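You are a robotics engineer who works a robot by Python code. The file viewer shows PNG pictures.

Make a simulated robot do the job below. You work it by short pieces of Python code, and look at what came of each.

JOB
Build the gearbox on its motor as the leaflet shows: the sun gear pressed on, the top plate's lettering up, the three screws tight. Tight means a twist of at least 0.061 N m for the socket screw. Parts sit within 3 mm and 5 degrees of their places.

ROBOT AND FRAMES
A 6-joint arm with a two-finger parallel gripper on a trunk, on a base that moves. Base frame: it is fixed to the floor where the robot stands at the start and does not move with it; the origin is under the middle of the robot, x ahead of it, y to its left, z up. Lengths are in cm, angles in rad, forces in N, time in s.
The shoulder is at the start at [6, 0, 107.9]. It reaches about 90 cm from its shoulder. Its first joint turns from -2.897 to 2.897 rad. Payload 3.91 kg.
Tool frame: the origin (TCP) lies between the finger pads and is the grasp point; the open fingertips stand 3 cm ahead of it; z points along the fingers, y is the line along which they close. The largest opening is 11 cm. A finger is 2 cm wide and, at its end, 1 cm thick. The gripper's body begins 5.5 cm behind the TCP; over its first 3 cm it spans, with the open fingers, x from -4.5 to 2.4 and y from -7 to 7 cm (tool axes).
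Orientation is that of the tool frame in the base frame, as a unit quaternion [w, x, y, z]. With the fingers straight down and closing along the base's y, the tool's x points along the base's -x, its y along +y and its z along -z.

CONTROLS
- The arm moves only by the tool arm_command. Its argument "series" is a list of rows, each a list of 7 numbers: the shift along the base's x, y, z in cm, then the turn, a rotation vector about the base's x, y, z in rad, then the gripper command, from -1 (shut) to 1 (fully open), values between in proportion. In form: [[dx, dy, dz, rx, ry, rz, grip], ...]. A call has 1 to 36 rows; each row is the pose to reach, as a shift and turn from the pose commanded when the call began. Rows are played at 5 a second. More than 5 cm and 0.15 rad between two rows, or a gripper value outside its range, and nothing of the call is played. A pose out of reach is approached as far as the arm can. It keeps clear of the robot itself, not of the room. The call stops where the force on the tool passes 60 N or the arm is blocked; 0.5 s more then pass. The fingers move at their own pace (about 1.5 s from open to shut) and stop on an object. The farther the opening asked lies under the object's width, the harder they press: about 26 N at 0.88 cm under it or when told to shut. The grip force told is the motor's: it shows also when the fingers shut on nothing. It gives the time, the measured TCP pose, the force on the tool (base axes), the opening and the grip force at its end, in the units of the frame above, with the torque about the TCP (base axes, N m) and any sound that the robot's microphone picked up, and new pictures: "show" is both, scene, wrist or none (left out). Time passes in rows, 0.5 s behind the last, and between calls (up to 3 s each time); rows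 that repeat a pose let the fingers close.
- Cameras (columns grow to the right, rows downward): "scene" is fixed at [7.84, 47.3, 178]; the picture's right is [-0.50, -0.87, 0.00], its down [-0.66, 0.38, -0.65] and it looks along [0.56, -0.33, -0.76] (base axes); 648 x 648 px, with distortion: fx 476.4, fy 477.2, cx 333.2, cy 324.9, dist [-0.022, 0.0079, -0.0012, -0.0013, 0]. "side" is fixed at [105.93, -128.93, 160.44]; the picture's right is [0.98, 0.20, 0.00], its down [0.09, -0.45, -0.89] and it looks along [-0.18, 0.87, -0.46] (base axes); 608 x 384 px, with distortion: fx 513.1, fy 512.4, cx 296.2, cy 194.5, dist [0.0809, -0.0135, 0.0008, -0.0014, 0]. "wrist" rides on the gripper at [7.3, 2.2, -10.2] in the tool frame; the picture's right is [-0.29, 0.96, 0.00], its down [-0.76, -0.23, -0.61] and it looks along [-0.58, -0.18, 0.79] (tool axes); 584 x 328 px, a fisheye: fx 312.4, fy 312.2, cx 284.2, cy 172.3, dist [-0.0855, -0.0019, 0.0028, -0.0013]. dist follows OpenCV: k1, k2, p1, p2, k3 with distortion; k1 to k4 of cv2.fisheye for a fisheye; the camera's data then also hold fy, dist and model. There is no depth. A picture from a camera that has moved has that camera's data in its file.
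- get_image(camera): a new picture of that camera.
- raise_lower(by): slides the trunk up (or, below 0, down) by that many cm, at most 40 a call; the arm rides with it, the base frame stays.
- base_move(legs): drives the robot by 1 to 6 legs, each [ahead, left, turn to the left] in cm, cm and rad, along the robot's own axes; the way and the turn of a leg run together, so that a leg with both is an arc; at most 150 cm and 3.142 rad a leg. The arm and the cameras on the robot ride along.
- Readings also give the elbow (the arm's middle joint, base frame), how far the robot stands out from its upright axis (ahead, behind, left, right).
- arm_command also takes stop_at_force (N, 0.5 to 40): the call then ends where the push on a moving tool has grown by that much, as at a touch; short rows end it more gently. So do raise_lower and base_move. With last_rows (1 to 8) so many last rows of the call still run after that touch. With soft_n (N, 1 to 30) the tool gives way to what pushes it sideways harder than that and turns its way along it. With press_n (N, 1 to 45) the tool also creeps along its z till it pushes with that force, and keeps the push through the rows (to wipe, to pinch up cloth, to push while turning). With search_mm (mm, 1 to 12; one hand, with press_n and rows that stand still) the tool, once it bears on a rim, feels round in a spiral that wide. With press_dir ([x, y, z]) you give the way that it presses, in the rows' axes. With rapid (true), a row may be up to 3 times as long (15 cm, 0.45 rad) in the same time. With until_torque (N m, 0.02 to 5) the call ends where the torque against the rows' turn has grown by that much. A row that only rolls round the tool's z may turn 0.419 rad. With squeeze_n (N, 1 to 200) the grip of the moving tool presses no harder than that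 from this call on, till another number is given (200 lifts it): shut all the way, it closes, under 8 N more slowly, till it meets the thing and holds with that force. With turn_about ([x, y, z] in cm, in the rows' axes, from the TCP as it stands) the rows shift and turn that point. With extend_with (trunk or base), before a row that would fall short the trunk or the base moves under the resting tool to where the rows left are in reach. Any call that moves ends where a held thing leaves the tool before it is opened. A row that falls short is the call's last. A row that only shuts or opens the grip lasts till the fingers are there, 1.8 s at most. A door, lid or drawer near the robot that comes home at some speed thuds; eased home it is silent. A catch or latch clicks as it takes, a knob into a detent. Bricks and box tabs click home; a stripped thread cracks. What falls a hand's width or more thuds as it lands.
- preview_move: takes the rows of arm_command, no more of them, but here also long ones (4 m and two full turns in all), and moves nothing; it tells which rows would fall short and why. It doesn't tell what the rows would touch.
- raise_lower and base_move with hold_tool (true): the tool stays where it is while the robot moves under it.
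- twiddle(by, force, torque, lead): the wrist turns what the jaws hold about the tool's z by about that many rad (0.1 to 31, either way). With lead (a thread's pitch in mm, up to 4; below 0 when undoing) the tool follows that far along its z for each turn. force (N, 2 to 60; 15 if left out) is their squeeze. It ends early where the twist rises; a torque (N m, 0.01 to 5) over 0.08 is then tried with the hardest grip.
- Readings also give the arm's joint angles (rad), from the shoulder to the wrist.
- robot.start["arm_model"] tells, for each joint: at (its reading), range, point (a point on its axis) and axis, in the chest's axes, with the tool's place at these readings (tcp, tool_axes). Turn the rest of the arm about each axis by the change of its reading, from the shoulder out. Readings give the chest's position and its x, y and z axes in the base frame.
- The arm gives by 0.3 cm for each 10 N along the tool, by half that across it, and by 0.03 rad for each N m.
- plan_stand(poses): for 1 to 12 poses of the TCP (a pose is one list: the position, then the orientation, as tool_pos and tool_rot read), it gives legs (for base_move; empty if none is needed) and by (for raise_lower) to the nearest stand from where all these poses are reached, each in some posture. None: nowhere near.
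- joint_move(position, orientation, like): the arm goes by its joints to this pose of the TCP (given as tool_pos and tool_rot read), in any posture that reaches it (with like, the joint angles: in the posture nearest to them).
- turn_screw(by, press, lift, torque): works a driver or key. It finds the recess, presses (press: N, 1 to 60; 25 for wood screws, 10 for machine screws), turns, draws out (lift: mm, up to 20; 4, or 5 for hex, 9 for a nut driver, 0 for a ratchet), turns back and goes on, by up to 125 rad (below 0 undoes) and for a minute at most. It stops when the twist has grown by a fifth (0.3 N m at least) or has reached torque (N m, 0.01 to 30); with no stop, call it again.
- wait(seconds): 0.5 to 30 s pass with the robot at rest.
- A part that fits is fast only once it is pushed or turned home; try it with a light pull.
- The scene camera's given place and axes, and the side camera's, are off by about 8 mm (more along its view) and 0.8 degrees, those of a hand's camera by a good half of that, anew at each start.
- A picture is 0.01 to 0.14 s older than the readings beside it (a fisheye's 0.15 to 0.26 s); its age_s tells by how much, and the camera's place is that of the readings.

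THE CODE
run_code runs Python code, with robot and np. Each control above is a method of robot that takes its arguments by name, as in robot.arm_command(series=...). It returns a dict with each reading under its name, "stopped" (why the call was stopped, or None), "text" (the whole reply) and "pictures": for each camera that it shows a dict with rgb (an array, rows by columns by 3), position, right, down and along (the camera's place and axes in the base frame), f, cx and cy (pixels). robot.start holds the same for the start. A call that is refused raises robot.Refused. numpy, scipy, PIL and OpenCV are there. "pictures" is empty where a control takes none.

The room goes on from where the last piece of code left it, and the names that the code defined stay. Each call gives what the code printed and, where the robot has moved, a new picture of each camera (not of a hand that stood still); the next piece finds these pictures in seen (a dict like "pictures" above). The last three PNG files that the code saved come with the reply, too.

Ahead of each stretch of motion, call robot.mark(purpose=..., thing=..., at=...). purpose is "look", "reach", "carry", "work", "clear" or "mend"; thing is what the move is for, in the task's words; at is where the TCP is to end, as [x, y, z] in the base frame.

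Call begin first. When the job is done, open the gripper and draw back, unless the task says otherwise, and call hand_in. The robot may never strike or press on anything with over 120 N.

Request:
begin()

```text
The code runs in /workdir/runs/start0.
clock: 0.0
tool_pos: [39.05, -23.89, 117.86]
tool_rot: [0.0, 0.001, 1.0, 0.0]
force: [-0.2, -0.1, -0.8]
moment: [-0.02, 0.01, 0.01]
width: 11.0
grip_force: 0.1
joint angles: [0.627, 0.284, 0.0, 1.358, 0.0, 1.499, -0.625]
elbow: [11.82, -4.26, 143.49]
trunk travel left (down, up): [-51.9, 7.1]
robot x, y, heading: [0.15, -0.03, 0.005]
stands out: [44.4, 29.6, 29.6, 30.8]
chest position: [0.02, 0.03, 107.89]
chest axes: [[1.0, 0.0, -0.0004], [0.0, 1.0, 0.0], [0.0004, 0.0, 1.0]]
at 0 s; pictures: scene, wrist, side
```

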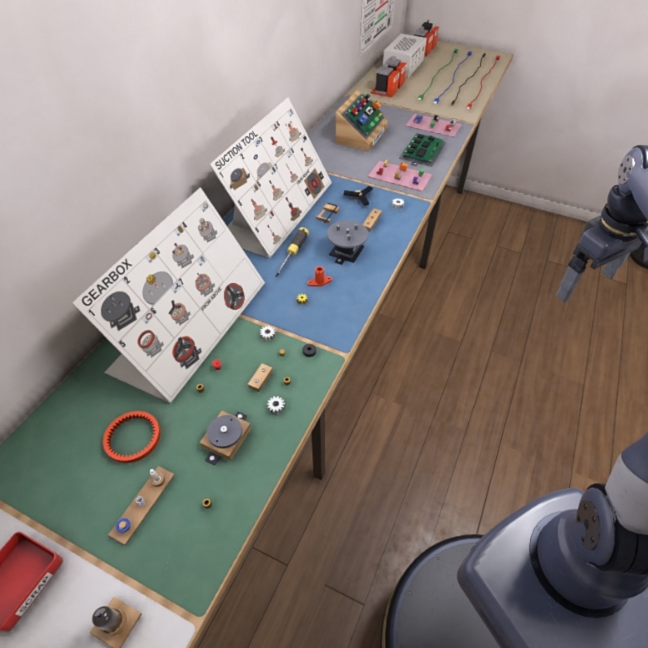

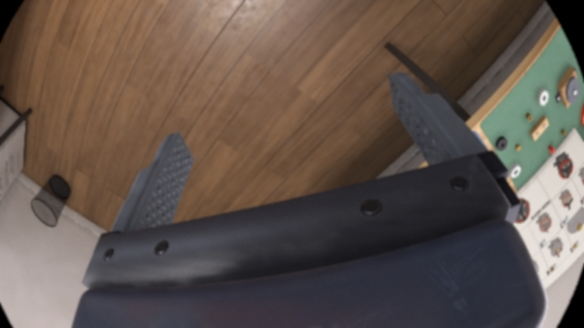

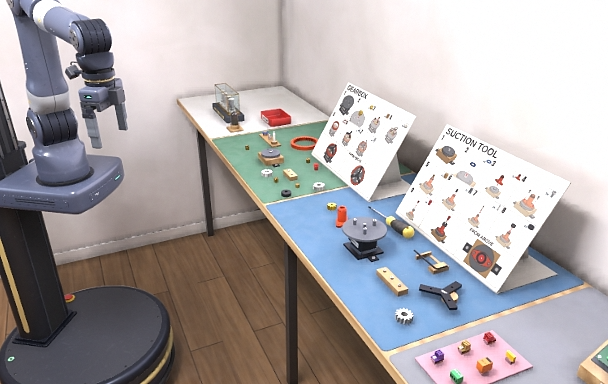

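```python
from PIL import Image
import cv2
print(robot.start.keys())
print(robot.start['arm_model'])
P=robot.start['pictures']
for k,v in P.items():
    print(k,{a:(b if a!='rgb' else b.shape) for a,b in v.items()})
def crop(pic,box,s,name):
    im=Image.fromarray(pic['rgb'] if isinstance(pic,dict) else pic).crop(box)
    im=im.resize((int(im.width*s),int(im.height*s)),Image.BICUBIC); im.save(name)
crop(P['scene'],(60,180,280,410),5,'a.png')
crop(P['scene'],(90,310,340,560),4.5,'b.png')
crop(P['side'],(190,70,430,220),5,'c.png')
```

```text
dict_keys(['stopped', 'text', 'clock', 'tool_pos', 'tool_rot', 'force', 'moment', 'width', 'grip_force', 'joint angles', 'elbow', 'trunk travel left (down, up)', 'robot x, y, heading', 'stands out', 'chest position', 'chest axes', 'pictures', 'arm_model'])
{'at': [0.6257, 0.28466, 0.0, 1.35752, 0.0, 1.49941, -0.6257], 'range': [[-2.86234, 2.86234], [-1.46608, 2.05949], [0.0, 0.0], [0.03491, 2.6529], [-2.86234, 2.86234], [-2.00713, 2.00713], [-3.00197, 3.00197]], 'point': [[5.97, 0.0, -16.54], [5.96, 0.0, 0.02], [8.44, -1.8, 10.5], [11.9, -4.3, 35.8], [20.42, -10.46, 32.04], [38.9, -23.81, 30.42], [38.9, -23.81, 23.42]], 'axis': [[0.0004, 0.0, -1.0], [0.5857, 0.8105, 0.0002], [0.0, 0.0, 0.0], [0.5857, 0.8105, 0.0002], [0.8085, -0.5842, -0.0711], [0.5857, 0.8105, 0.0002], [0.0004, -0.0001, -1.0]], 'slides': [False, False, False, False, False, False, False], 'tcp': [38.9, -23.81, 9.92], 'tool_axes': [[-1.0, 0.0, -0.0004], [0.0, 1.0, -0.0001], [0.0004, -0.0001, -1.0]]}
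scene {'position': array([  7.84,  47.3 , 178.  ]), 'right': array([-0.5009, -0.8655,  0.    ]), 'down': array([-0.6577,  0.3806, -0.65  ]), 'along': array([ 0.5626, -0.3256, -0.7599]), 'f': 476.4, 'cx': 333.2, 'cy': 324.9, 'fy': 477.2, 'dist': array([-0.022 ,  0.0079, -0.0012, -0.0013,  0.    ]), 'model': 'radial', 'age_s': 0.058, 'rgb': (648, 648, 3)}
wrist {'position': array([ 31.86, -21.74, 127.96]), 'right': array([2.886e-01, 9.575e-01, 1.000e-04]), 'down': array([ 0.761 , -0.2295,  0.6068]), 'along': array([ 0.581 , -0.175 , -0.7948]), 'f': 312.4, 'cx': 284.2, 'cy': 172.3, 'fy': 312.2, 'dist': array([-0.0855, -0.0019,  0.0028, -0.0013]), 'model': 'fisheye', 'age_s': 0.171, 'rgb': (328, 584, 3)}
side {'position': array([ 105.93, -128.93,  160.44]), 'right': array([0.9797, 0.2006, 0.    ]), 'down': array([ 0.0931, -0.4548, -0.8857]), 'along': array([-0.1777,  0.8677, -0.4643]), 'f': 513.1, 'cx': 296.2, 'cy': 194.5, 'fy': 512.4, 'dist': array([ 0.0809, -0.0135,  0.0008, -0.0014,  0.    ]), 'model': 'radial', 'age_s': 0.086, 'rgb': (384, 608, 3)}
at 0 s; pictures: a.png, b.png, c.png
```

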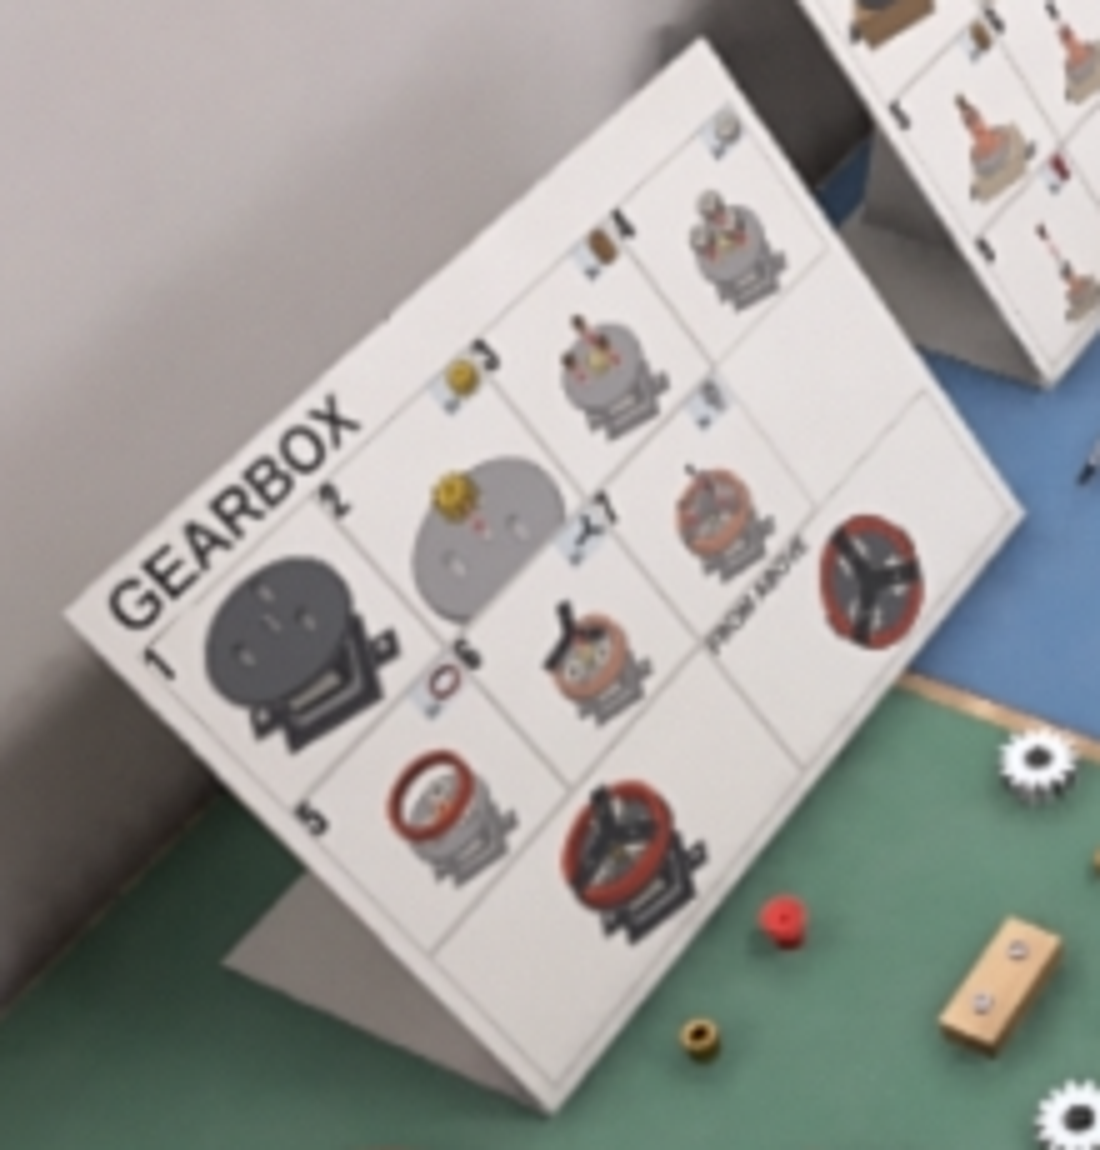

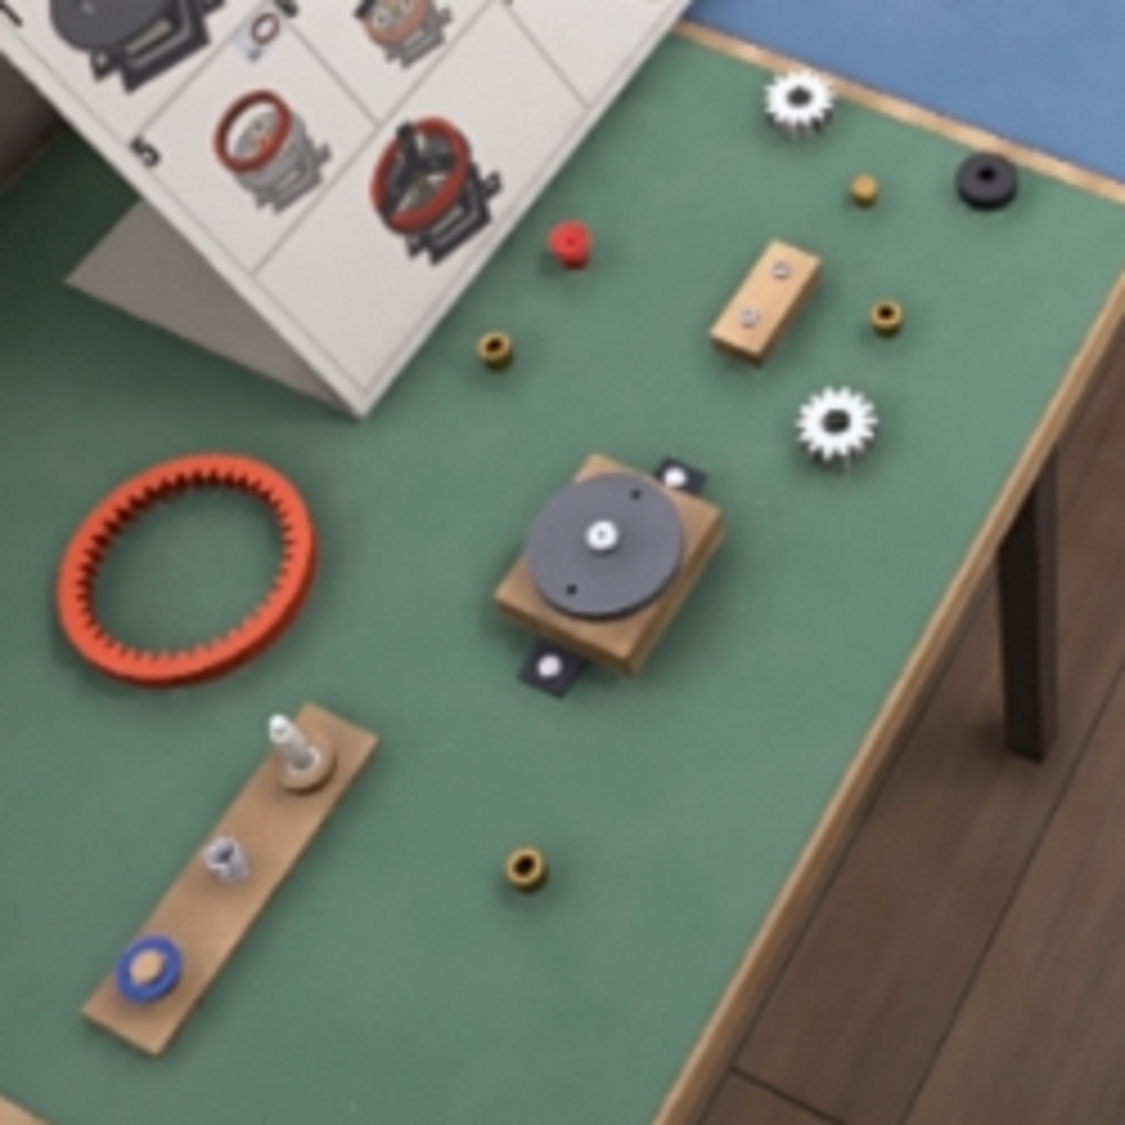

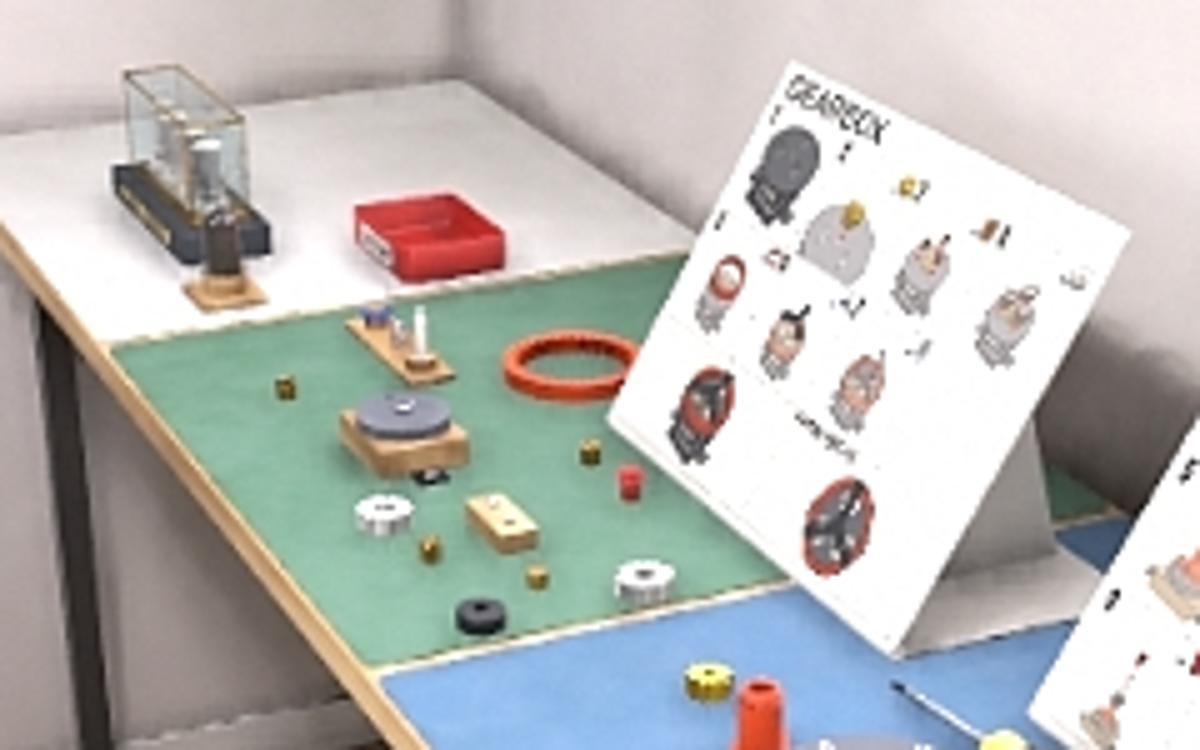

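```python
def avg(cam,n=8):
    ps=[robot.get_image(camera=cam) for i in range(n)]
    ps=[p['pictures'][cam] if 'pictures' in p else p for p in ps]
    q=dict(ps[-1]); q['f32']=np.mean([p['rgb'].astype(np.float32) for p in ps],0); q['rgb']=np.clip(q['f32']+.5,0,255).astype(np.uint8)
    print(cam,'noise',np.std(ps[0]['rgb'].astype(float)-ps[-1]['rgb']))
    return q
r=robot.get_image(camera='scene'); print(r.keys(), r['text'])
S=avg('scene'); D=avg('side')
print(robot.get_image(camera='scene')['text'])
crop(S,(260,170,430,320),6.5,'a.png')
crop(D,(310,190,490,340),6.5,'b.png')
crop(S,(0,490,200,648),6,'c.png')
```

```text
dict_keys(['stopped', 'text', 'taken', 'pictures']) taken
scene noise 1.0825825767948036
side noise 1.2259034843335046
taken
at 0 s; pictures: a.png, b.png, c.png
```

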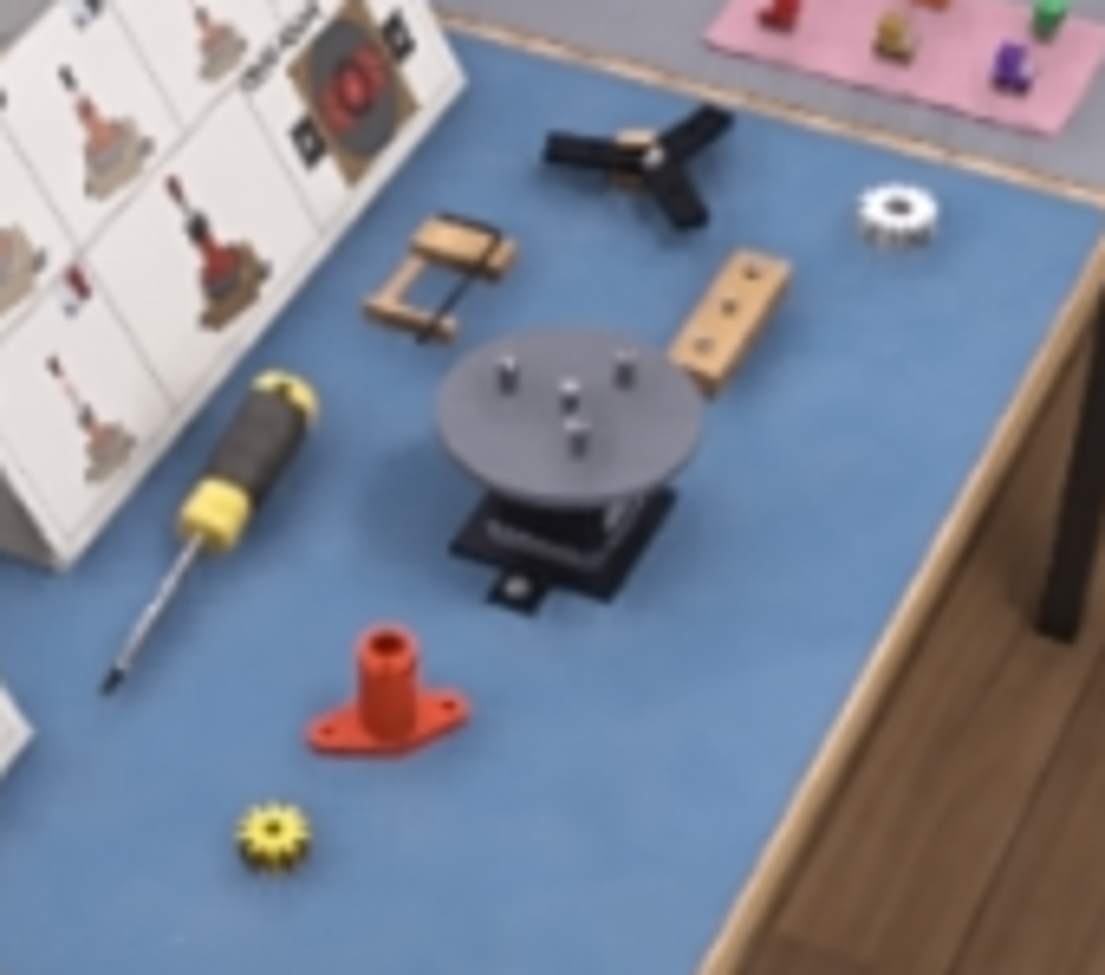

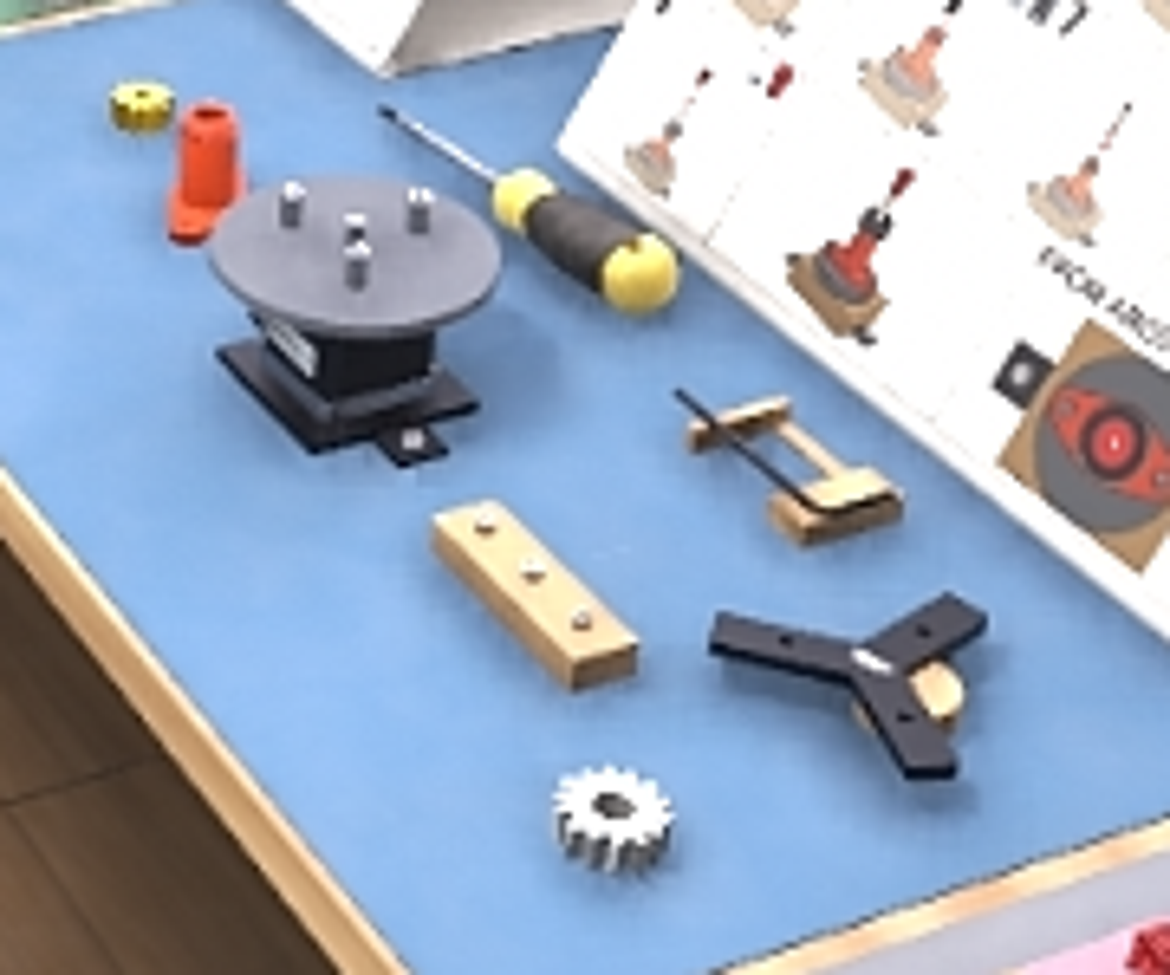

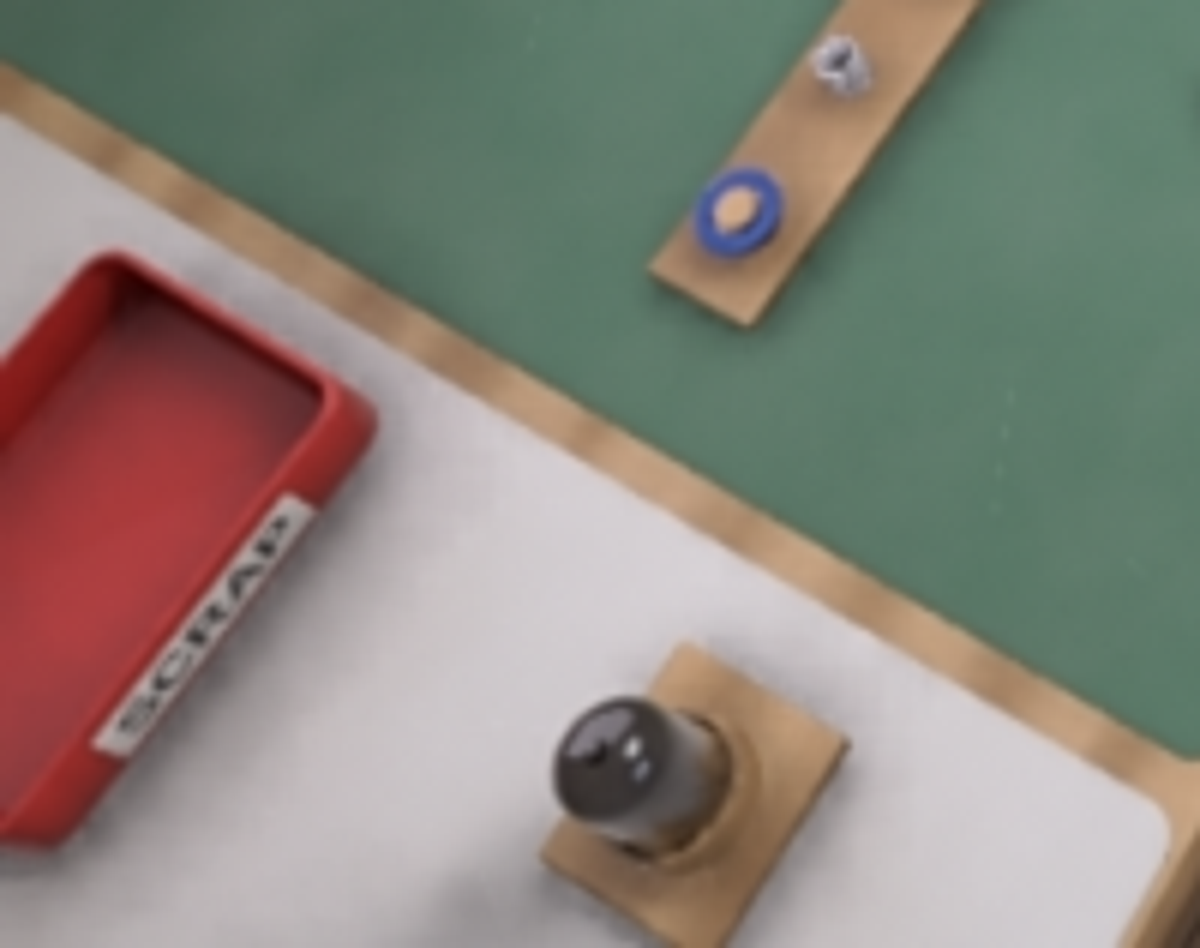

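```python
from scipy.spatial.transform import Rotation as Rot
from scipy.optimize import least_squares
def Kof(p): return np.array([[p['f'],0,p['cx']],[0,p['fy'],p['cy']],[0,0,1.]])
def Rof(p):
    R=np.stack([p['right'],p['down'],p['along']],1).astype(float)
    u,s,vt=np.linalg.svd(R); return u@vt
def proj(p,X):
    X=np.atleast_2d(np.array(X,float)); c=(X-np.array(p['position']))@Rof(p)
    if p['model']=='fisheye':
        r=np.hypot(c[:,0],c[:,1]); th=np.arctan2(r,c[:,2]); k=p['dist']
        td=th*(1+k[0]*th**2+k[1]*th**4+k[2]*th**6+k[3]*th**8)
        s=td/np.maximum(r,1e-9)
        return np.stack([p['f']*c[:,0]*s+p['cx'],p['fy']*c[:,1]*s+p['cy']],1)
    return cv2.projectPoints(c.reshape(-1,1,3),np.zeros(3),np.zeros(3),Kof(p),np.array(p['dist'],float))[0].reshape(-1,2)
def ray(p,uv):
    uv=np.array(uv,float).reshape(-1,1,2)
    if p['model']=='fisheye':
        x=(uv[:,0,0]-p['cx'])/p['f']; y=(uv[:,0,1]-p['cy'])/p['fy']; td=np.hypot(x,y); th=td.copy(); k=p['dist']
        for i in range(30):
            th-=(th*(1+k[0]*th**2+k[1]*th**4+k[2]*th**6+k[3]*th**8)-td)/(1+3*k[0]*th**2+5*k[1]*th**4+7*k[2]*th**6+9*k[3]*th**8)
        s=np.sin(th)/np.maximum(td,1e-9)
        d=np.stack([x*s,y*s,np.cos(th)],1)
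    else:
        n=cv2.undistortPoints(uv,Kof(p),np.array(p['dist'],float)).reshape(-1,2)
        d=np.c_[n,np.ones(len(n))]; d/=np.linalg.norm(d,axis=1)[:,None]
    return d@Rof(p).T
def onz(p,uv,z):
    d=ray(p,uv); o=np.array(p['position'],float)
    return (o+d*((z-o[2])/d[:,2])[:,None]).squeeze()
def tri(obs):
    A=np.zeros((3,3));b=np.zeros(3)
    for p,uv in obs:
        d=ray(p,uv)[0]; M=np.eye(3)-np.outer(d,d); A+=M; b+=M@np.array(p['position'])
    X=np.linalg.solve(A,b)
    return X,[np.round(proj(p,X)[0]-np.array(uv),1) for p,uv in obs]
def rect(p,q,W,H,name):
    M=cv2.getPerspectiveTransform(np.float32(q),np.float32([[0,0],[W,0],[W,H],[0,H]]))
    im=cv2.warpPerspective(p['rgb'],M,(W,H),flags=cv2.INTER_CUBIC); Image.fromarray(im).save(name)
rect(S,[(72.5,302),(200,187),(265,282),(170,403)],1200,900,'a.png')
rect(D,[(348,82),(416,116),(369,201),(311,153)],1200,900,'b.png')
rect(D,[(445,124),(571,181),(497,293),(395,212)],1200,900,'c.png')
np.set_printoptions(precision=2,suppress=True,linewidth=150)
sa=lambda x,y:(260+x/6.5-.5,170+y/6.5-.5)
da=lambda x,y:(310+x/6.5-.5,190+y/6.5-.5)
sb=lambda x,y:(90+x/4.5-.5,310+y/4.5-.5)
db=lambda x,y:(190+x/5-.5,70+y/5-.5)
pts={'sun':(sa(274,829),da(142,95)),'shaft':(sa(570,385),da(355,220)),'pinA':(sa(507,362),da(420,195)),'pinB':(sa(626,357),da(358,248)),'pinC':(sa(577,425),da(292,189)),
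'planet3':(sa(899,207),da(613,804)),'scr1':(sa(704,343),da(485,521)),'scr2':(sa(729,305),da(532,568)),'scr3':(sa(751,271),da(582,617)),
'plate':(sa(654,156),da(871,661)),'keytip':(sa(421,340),da(678,391)),'keybend':(sa(497,230),da(822,510)),'keyshort':(sa(440,214),da(894,494)),'redtop':(sa(386,641),da(209,112)),
'planet1':(sb(836,421),db(384,507)),'planet2':(sb(799,97),db(645,573)),'b1':(sb(525,864),db(286,380)),'b2':(sb(494,346),db(590,445)),'b3':(sb(886,313),db(430,542)),'brass':(sb(863,186),db(537,571)),'black':(sb(986,175),db(481,607)),'ring':(sb(186,563),db(575,357))}
for k,(a,b) in pts.items(): print(k,*tri([(S,a),(D,b)]))
```

```text
sun [89.16  9.6  84.57] [array([1.6, 1.6]), array([ 1.6, -1.1])]
shaft [100.61 -11.56  91.47] [array([1.5, 1.6]), array([ 2. , -1.4])]
pinA [103.03  -9.7   91.85] [array([1.4, 1.6]), array([ 1.8, -1.4])]
pinB [100.85 -14.5   91.84] [array([1.2, 1.3]), array([ 1.6, -1.1])]
pinC [ 97.87 -10.2   91.76] [array([1.4, 1.5]), array([ 1.7, -1.2])]
planet3 [111.67 -37.75  85.14] [array([0.9, 0.9]), array([ 1.7, -1.1])]
scr1 [106.74 -22.87  85.5 ] [array([1.2, 1.2]), array([ 1.8, -1.2])]
scr2 [108.59 -25.51  85.54] [array([1.2, 1.2]), array([ 1.8, -1.3])]
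scr3 [110.45 -28.01  85.47] [array([1.1, 1.2]), array([ 1.8, -1.2])]
plate [120.51 -28.73  85.81] [array([1.2, 1.4]), array([ 2.2, -1.6])]
keytip [114.   -11.44  85.05] [array([1.5, 1.7]), array([ 2.1, -1.6])]
keybend [119.38 -18.89  85.33] [array([1.6, 1.9]), array([ 2.5, -1.9])]
keyshort [122.1  -17.13  85.25] [array([1.5, 1.9]), array([ 2.4, -1.9])]
redtop [93.18  1.92 88.31] [array([1.7, 1.7]), array([ 1.9, -1.3])]
planet1 [63.15 29.98 84.05] [array([1.9, 1.6]), array([ 1.4, -0.8])]
planet2 [83.   22.73 84.47] [array([1.8, 1.8]), array([ 1.6, -1.1])]
b1 [49.67 51.5  83.97] [array([2.3, 1.9]), array([ 1.4, -0.7])]
b2 [75.58 43.38 84.37] [array([2.5, 2.3]), array([ 1.7, -1.2])]
b3 [67.7  24.91 84.15] [array([1.8, 1.5]), array([ 1.4, -0.8])]
brass [75.77 22.26 84.1 ] [array([1.9, 1.7]), array([ 1.6, -1. ])]
black [73.19 16.09 84.13] [array([1.5, 1.3]), array([ 1.4, -0.8])]
ring [71.18 60.47 84.35] [array([2.7, 2.5]), array([ 1.5, -1.2])]
at 0 s; pictures: a.png, b.png, c.png
```

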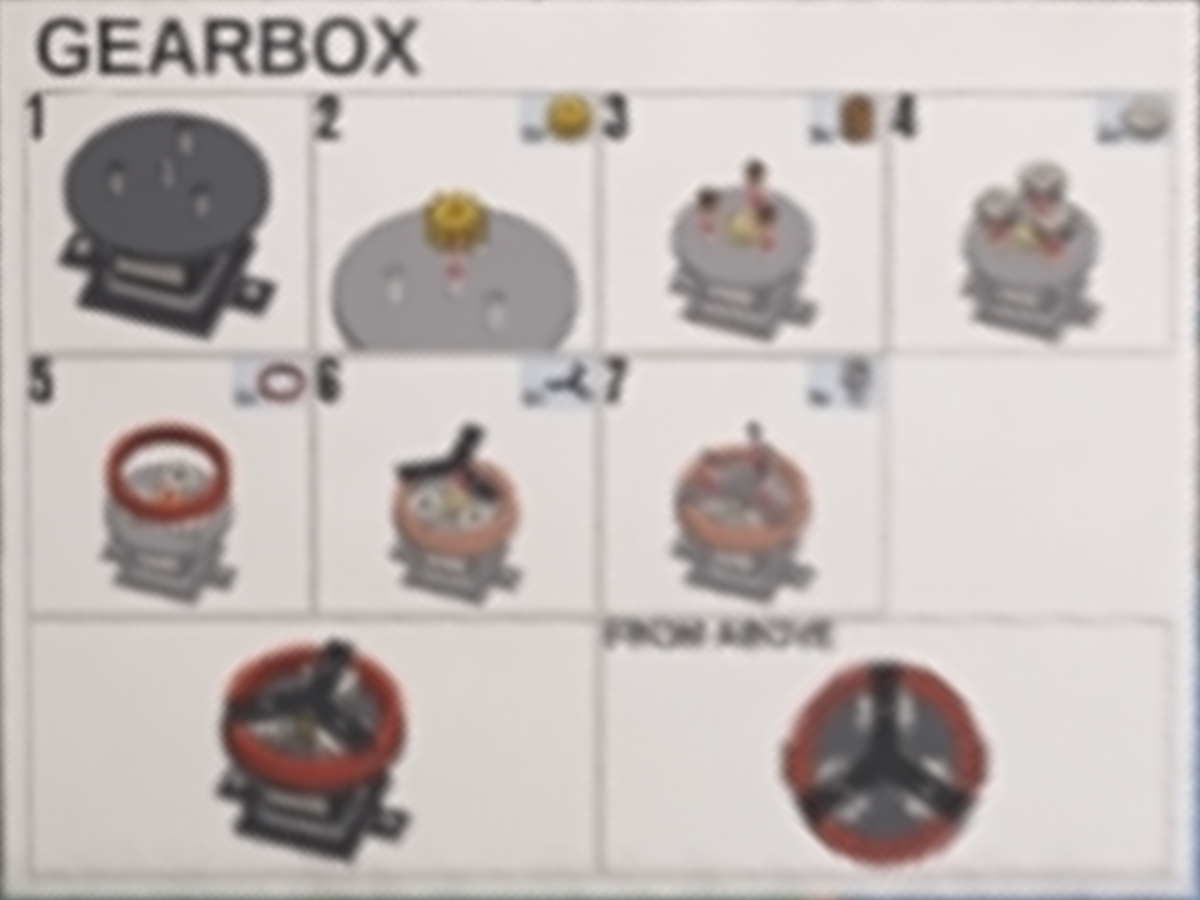

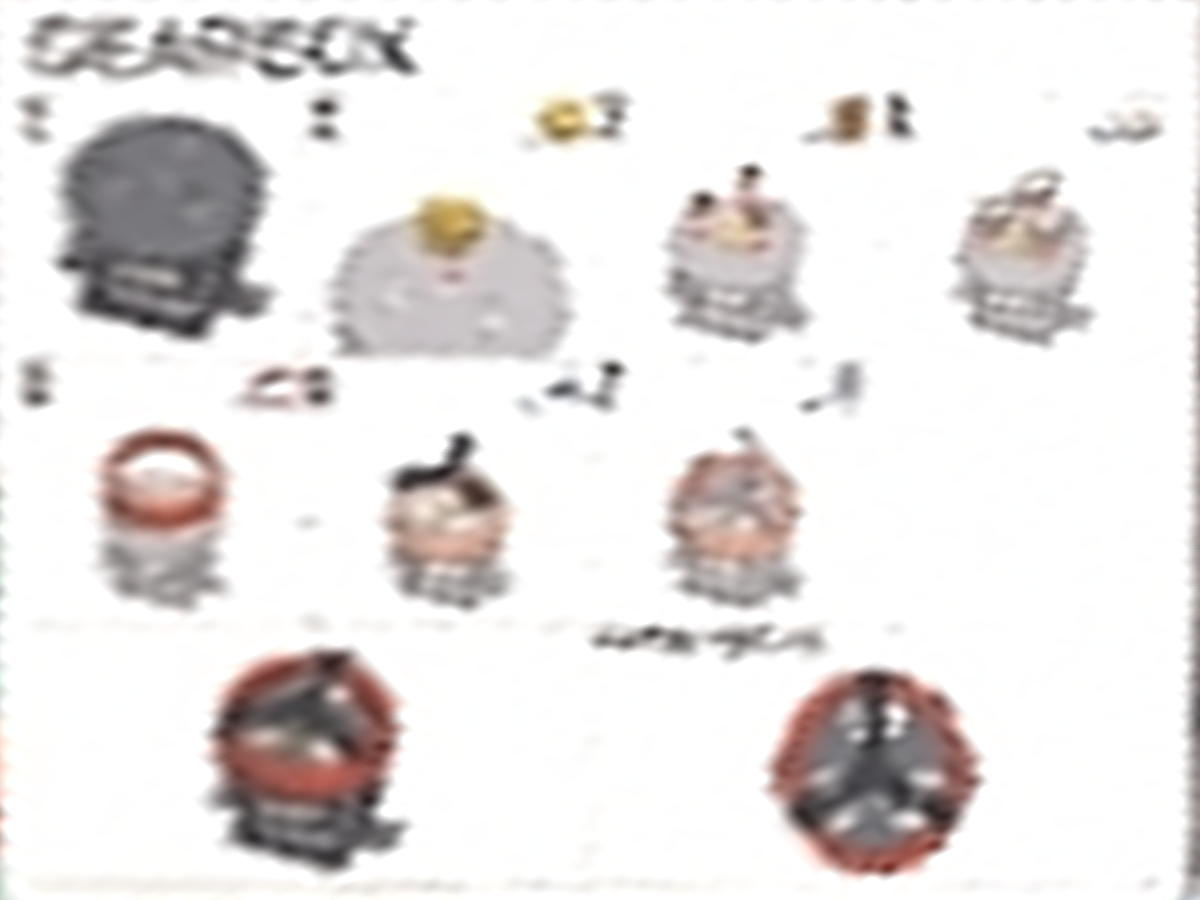

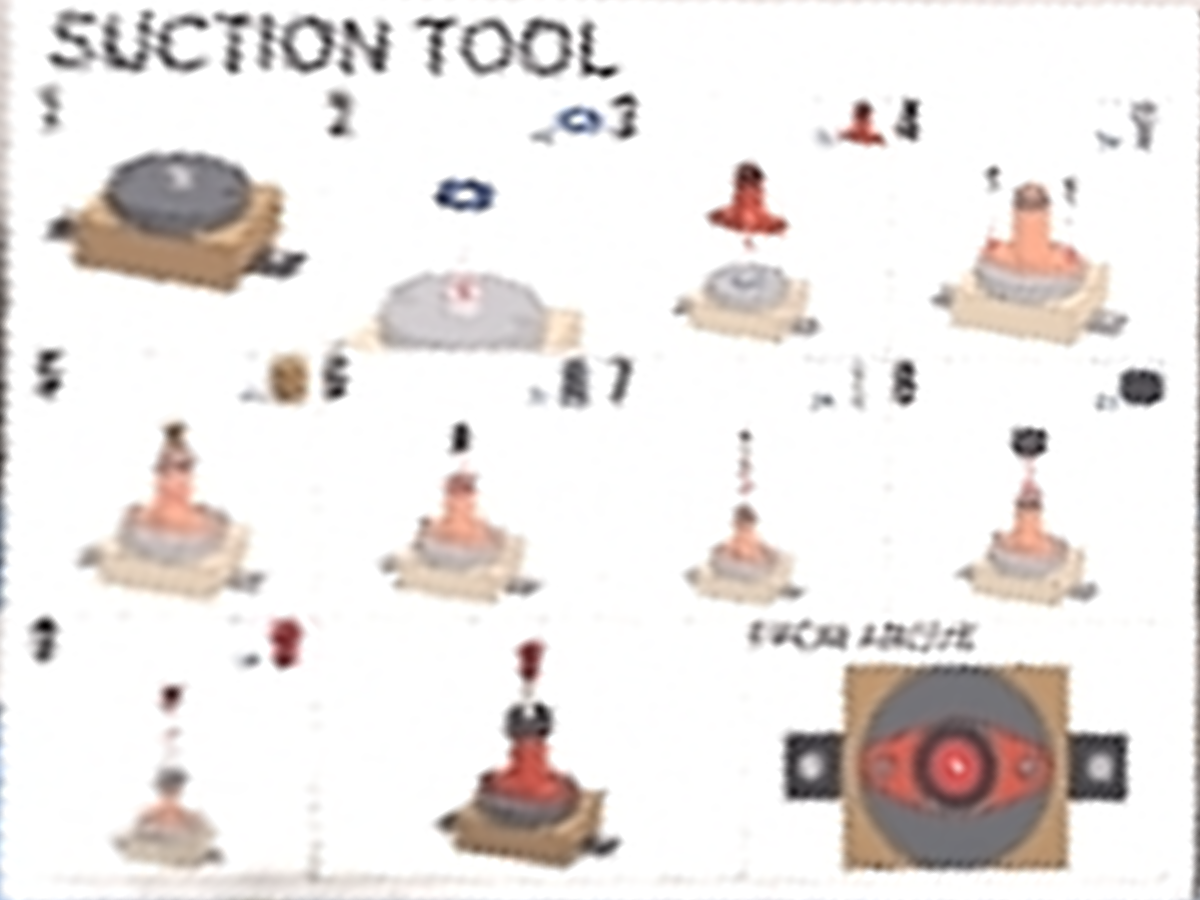

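```python
print({k:v for k,v in robot.start.items() if k not in('pictures','arm_model','text')})
crop(S,(300,380,648,648),3.4,'a.png')
crop(D,(0,0,310,384),3.2,'b.png')
crop(P['wrist'],(0,0,584,328),2.2,'c.png')
for uv in [(197,645),(350,357),(437,199)]: print(onz(S,uv,83))
for uv in [(170,403),(265,283),(270,258),(332,182)]: print('leaf',onz(S,uv,83.3))
print('leaf top',tri([(S,(72.5,302)),(D,(348,82))]),tri([(S,(200,187)),(D,(416,116))]),tri([(S,(210,163)),(D,(445,124))]),tri([(S,(289,97)),(D,(571,181))]))
for uv in [(319,477),(424,267)]: print('leg',onz(S,uv,0))
print(onz(D,(210,234),0))
```

```text
{'stopped': None, 'clock': 0.0, 'tool_pos': [39.05, -23.89, 117.86], 'tool_rot': [0.0, 0.001, 1.0, 0.0], 'force': [-0.2, -0.1, -0.8], 'moment': [-0.02, 0.01, 0.01], 'width': 11.0, 'grip_force': 0.1, 'joint angles': [0.627, 0.284, 0.0, 1.358, 0.0, 1.499, -0.625], 'elbow': [11.82, -4.26, 143.49], 'trunk travel left (down, up)': [-51.9, 7.1], 'robot x, y, heading': [0.15, -0.03, 0.005], 'stands out': [44.4, 29.6, 29.6, 30.8], 'chest position': [0.02, 0.03, 107.89], 'chest axes': [[1.0, 0.0, -0.0004], [0.0, 1.0, 0.0], [0.0004, 0.0, 1.0]]}
[28.46 61.71 83.  ]
[67.02  8.23 83.  ]
[109.12 -52.11  83.  ]
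leaf [76.3  51.02 83.3 ]
leaf [101.08  15.62  83.3 ]
leaf [109.96   9.9   83.3 ]
leaf [135.36 -26.03  83.3 ]
leaf top (array([ 87.63,  59.19, 109.77]), [array([3.8, 4.3]), array([ 1.9, -2.3])]) (array([112.08,  24.34, 110.05]), [array([2.5, 3.8]), array([ 2.3, -2.8])]) (array([120.3 ,  18.48, 110.36]), [array([2.8, 4.5]), array([ 3. , -3.6])]) (array([144.55, -16.31, 110.75]), [array([1.2, 2.6]), array([ 2.7, -3. ])])
leg [75.38 14.54  0.  ]
leg [150.78 -93.08   0.  ]
[  5.1  111.96   0.  ]
at 0 s; pictures: a.png, b.png, c.png
```

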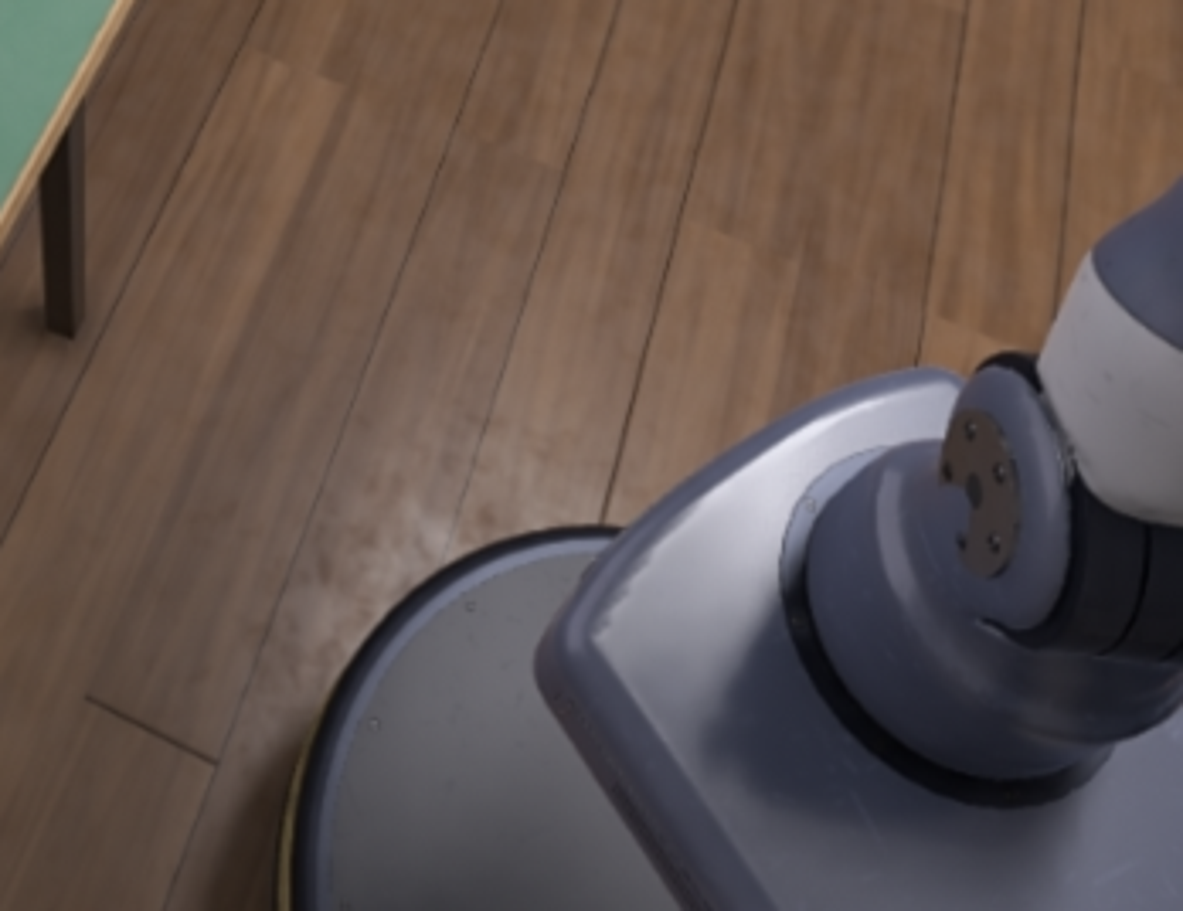

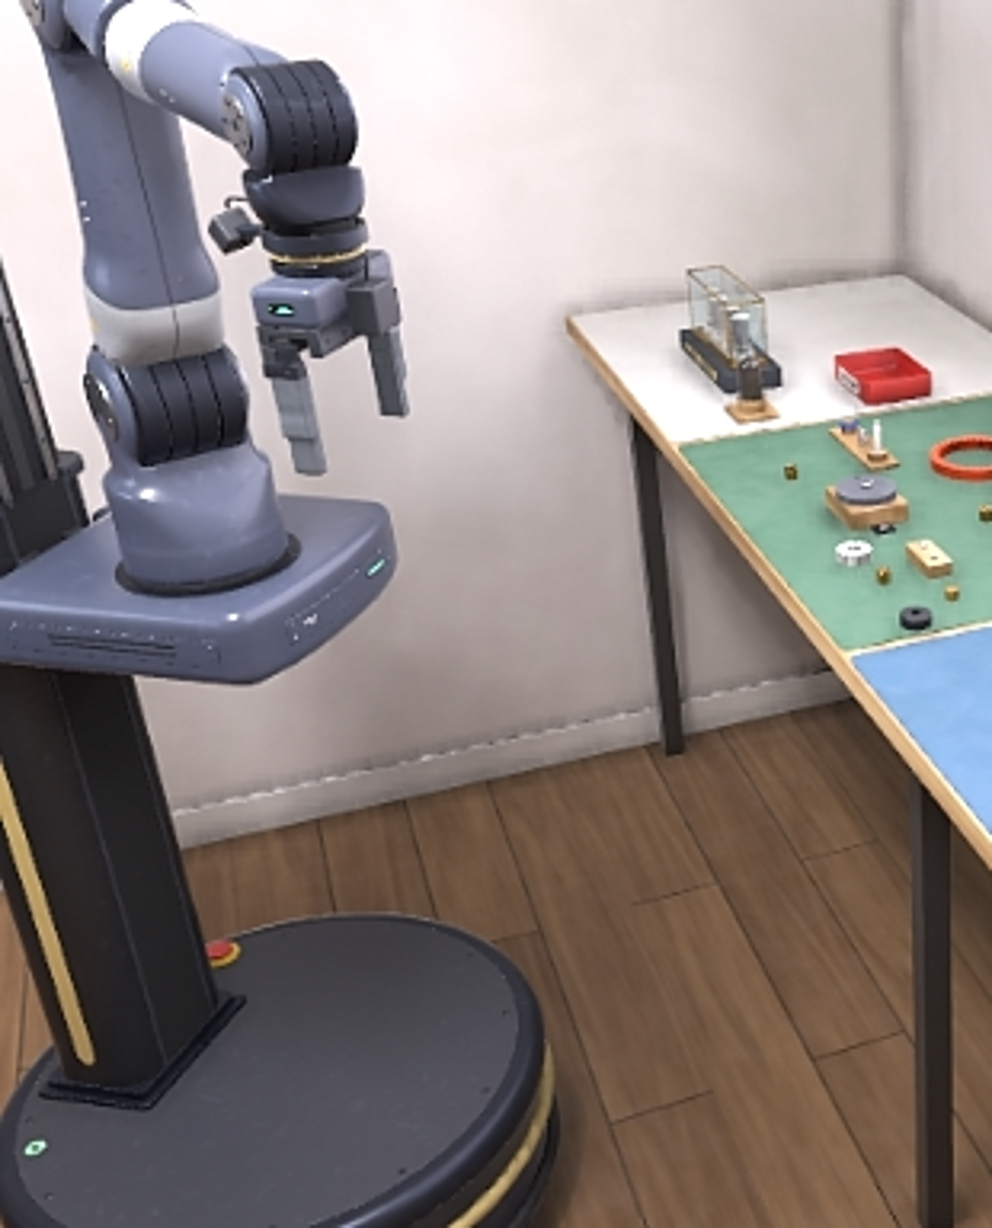

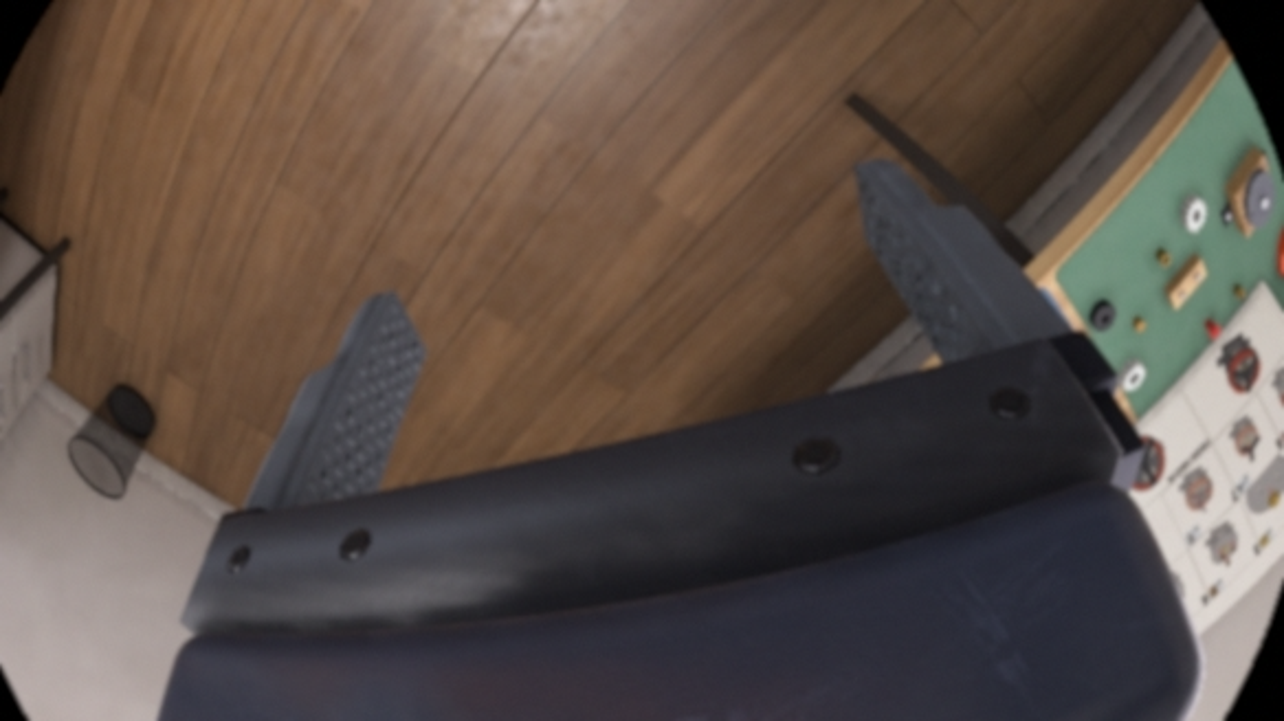

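```python
W0=P['wrist']
HD=0.616
V=np.array([np.cos(HD),np.sin(HD),0]);U=np.array([-np.sin(HD),np.cos(HD),0])
uvz=lambda X:np.array([np.dot(X,U),np.dot(X,V),X[2]])
xyz=lambda u,v,z:U*u+V*v+np.array([0,0,z])
print('leg wrist',uvz(onz(W0,(386,44),0)),'scene',uvz(onz(S,(320,479),0)))
print('chest corner',tri([(S,(300+545/3.4,380+665/3.4)),(D,(388/3.2,512/3.2))]))
for uv in [(300+545/3.4,380+650/3.4),(300+720/3.4,380+450/3.4),(300+930/3.4,380+368/3.4)]: print(onz(S,uv,86))
wc=lambda x,y:(x/2.2-.5,y/2.2-.5)
for k,w in {'planet1':wc(1196,214),'planet2':wc(1134,376),'b3':wc(1163,256),'black':wc(1103,315),'brass':wc(1140,324)}.items():
    print(k,*tri([(S,pts[k][0]),(D,pts[k][1]),(W0,w)]))
print('edge',uvz(onz(W0,wc(1027,265),83)),uvz(onz(W0,wc(1220,45),83)),uvz(onz(D,(262,206),83)),uvz(onz(D,(382,361),83)))
for k,(a,b) in pts.items(): print(k,uvz(tri([(S,a),(D,b)])[0]))
```

```text
leg wrist [-31.13  65.31   0.  ] scene [-31.12  69.22   0.  ]
chest corner (array([14.39, 18.47, 88.49]), [array([-1.1, -0.6]), array([-0.6,  0. ])])
[14.95 17.1  86.  ]
[18.02  1.9  86.  ]
[ 15.29 -12.03  86.  ]
planet1 [62.68 30.   83.26] [array([3.1, 5. ]), array([0.2, 1.1]), array([2.8, 6. ])]
planet2 [82.5  22.89 83.42] [array([2.5, 5.9]), array([0.1, 1.4]), array([2.3, 7. ])]
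b3 [67.19 24.9  83.21] [array([3.1, 5.3]), array([0. , 1.6]), array([3.3, 7. ])]
black [72.64 16.14 83.18] [array([2.6, 5.3]), array([-0.2,  1.6]), array([3.1, 7.5])]
brass [75.24 22.38 83.15] [array([2.8, 5.7]), array([0.2, 1.2]), array([2.6, 7. ])]
edge [-32.42  53.93  83.  ] [ 3.13 54.42 83.  ] [-33.97  58.54  83.  ] [-103.62   58.28   83.  ]
sun [-43.68  78.31  84.57]
shaft [-67.56  75.44  91.47]
pinA [-67.44  78.49  91.85]
pinB [-70.1   73.94  91.84]
pinC [-64.87  73.99  91.76]
planet3 [-95.33  69.33  85.14]
scr1 [-80.34  73.91  85.5 ]
scr2 [-83.56  73.89  85.54]
scr3 [-86.68  73.97  85.47]
plate [-93.07  81.76  85.81]
keytip [-75.21  86.44  85.05]
keybend [-84.39  86.52  85.33]
keyshort [-84.53  89.76  85.25]
redtop [-52.28  77.16  88.31]
planet1 [-12.01  68.86  84.05]
planet2 [-29.4   80.88  84.47]
b1 [13.34 70.3  83.97]
b2 [-8.26 86.75 84.37]
b3 [-18.78  69.65  84.15]
brass [-25.61  74.7   84.1 ]
black [-29.16  69.03  84.13]
ring [ 8.23 93.03 84.35]
at 0 s; pictures: none, as the robot has not moved
```

```python
from PIL import ImageDraw
def q2R(q): return Rot.from_quat([q[1],q[2],q[3],q[0]])
def R2q(R): q=R.as_quat(); return [float(q[3]),float(q[0]),float(q[1]),float(q[2])]
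def view(pic,box,s,name=None,pts=None,lines=None,gamma=1.0,grid=0,px=None):
    box=[int(round(b)) for b in box]
    a=pic['f32'] if 'f32' in pic else pic['rgb'].astype(np.float32)
    w=int((box[2]-box[0])*s);h=int((box[3]-box[1])*s)
    M=np.float32([[1/s,0,box[0]],[0,1/s,box[1]]])
    b=cv2.warpAffine(a,M,(w,h),flags=cv2.INTER_CUBIC|cv2.WARP_INVERSE_MAP)
    b=255*(np.clip(b,0,255)/255)**gamma
    im=Image.fromarray(b.astype(np.uint8)); d=ImageDraw.Draw(im)
    T=lambda uv:(np.array(uv)-box[:2])*s     # view px = (px-box0)*s
    if grid:
        for x in range(-(-box[0]//grid)*grid,box[2],grid):
            X=(x-box[0])*s; d.line([X,0,X,8],fill=(255,255,0)); d.text((X+2,8),str(x),fill=(255,255,0))
        for y in range(-(-box[1]//grid)*grid,box[3],grid):
            Y=(y-box[1])*s; d.line([0,Y,8,Y],fill=(255,255,0)); d.text((10,Y-5),str(y),fill=(255,255,0))
    if pts is not None:
        for x,y in T(proj(pic,pts)): d.ellipse([x-2,y-2,x+2,y+2],fill=(255,0,255))
    if px is not None:
        for x,y in T(np.array(px)): d.ellipse([x-1.5,y-1.5,x+1.5,y+1.5],fill=(0,255,255))
    if lines is not None:
        cols=[(0,255,0),(255,0,255),(0,255,255),(255,80,0)]
        for i,L in enumerate(lines): d.line([tuple(p) for p in T(proj(pic,L))],fill=cols[i%4])
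    if name: im.save(name)
    return im
def fingers(pos,R,w):
    L=[]
    for sg in(1,-1):
        L.append(np.array(pos)+R.apply([[1,sg*w/2,0],[1,sg*w/2,3],[-1,sg*w/2,3],[-1,sg*(w/2+1),3],[1,sg*(w/2+1),3],[1,sg*w/2,3]]))
    return L
st=robot.start
F=fingers(st['tool_pos'],q2R(st['tool_rot']),11)
view(S,(540,220,648,320),9,'a.png',lines=F,grid=10)
view(D,(60,60,150,160),9,'b.png',lines=F,grid=10)
W0=avg('wrist')
view(W0,(100,40,500,240),3.2,'c.png',lines=F,grid=20,gamma=.7)
```

```text
wrist noise 4.062616262853915
at 0 s; pictures: a.png, b.png, c.png
```

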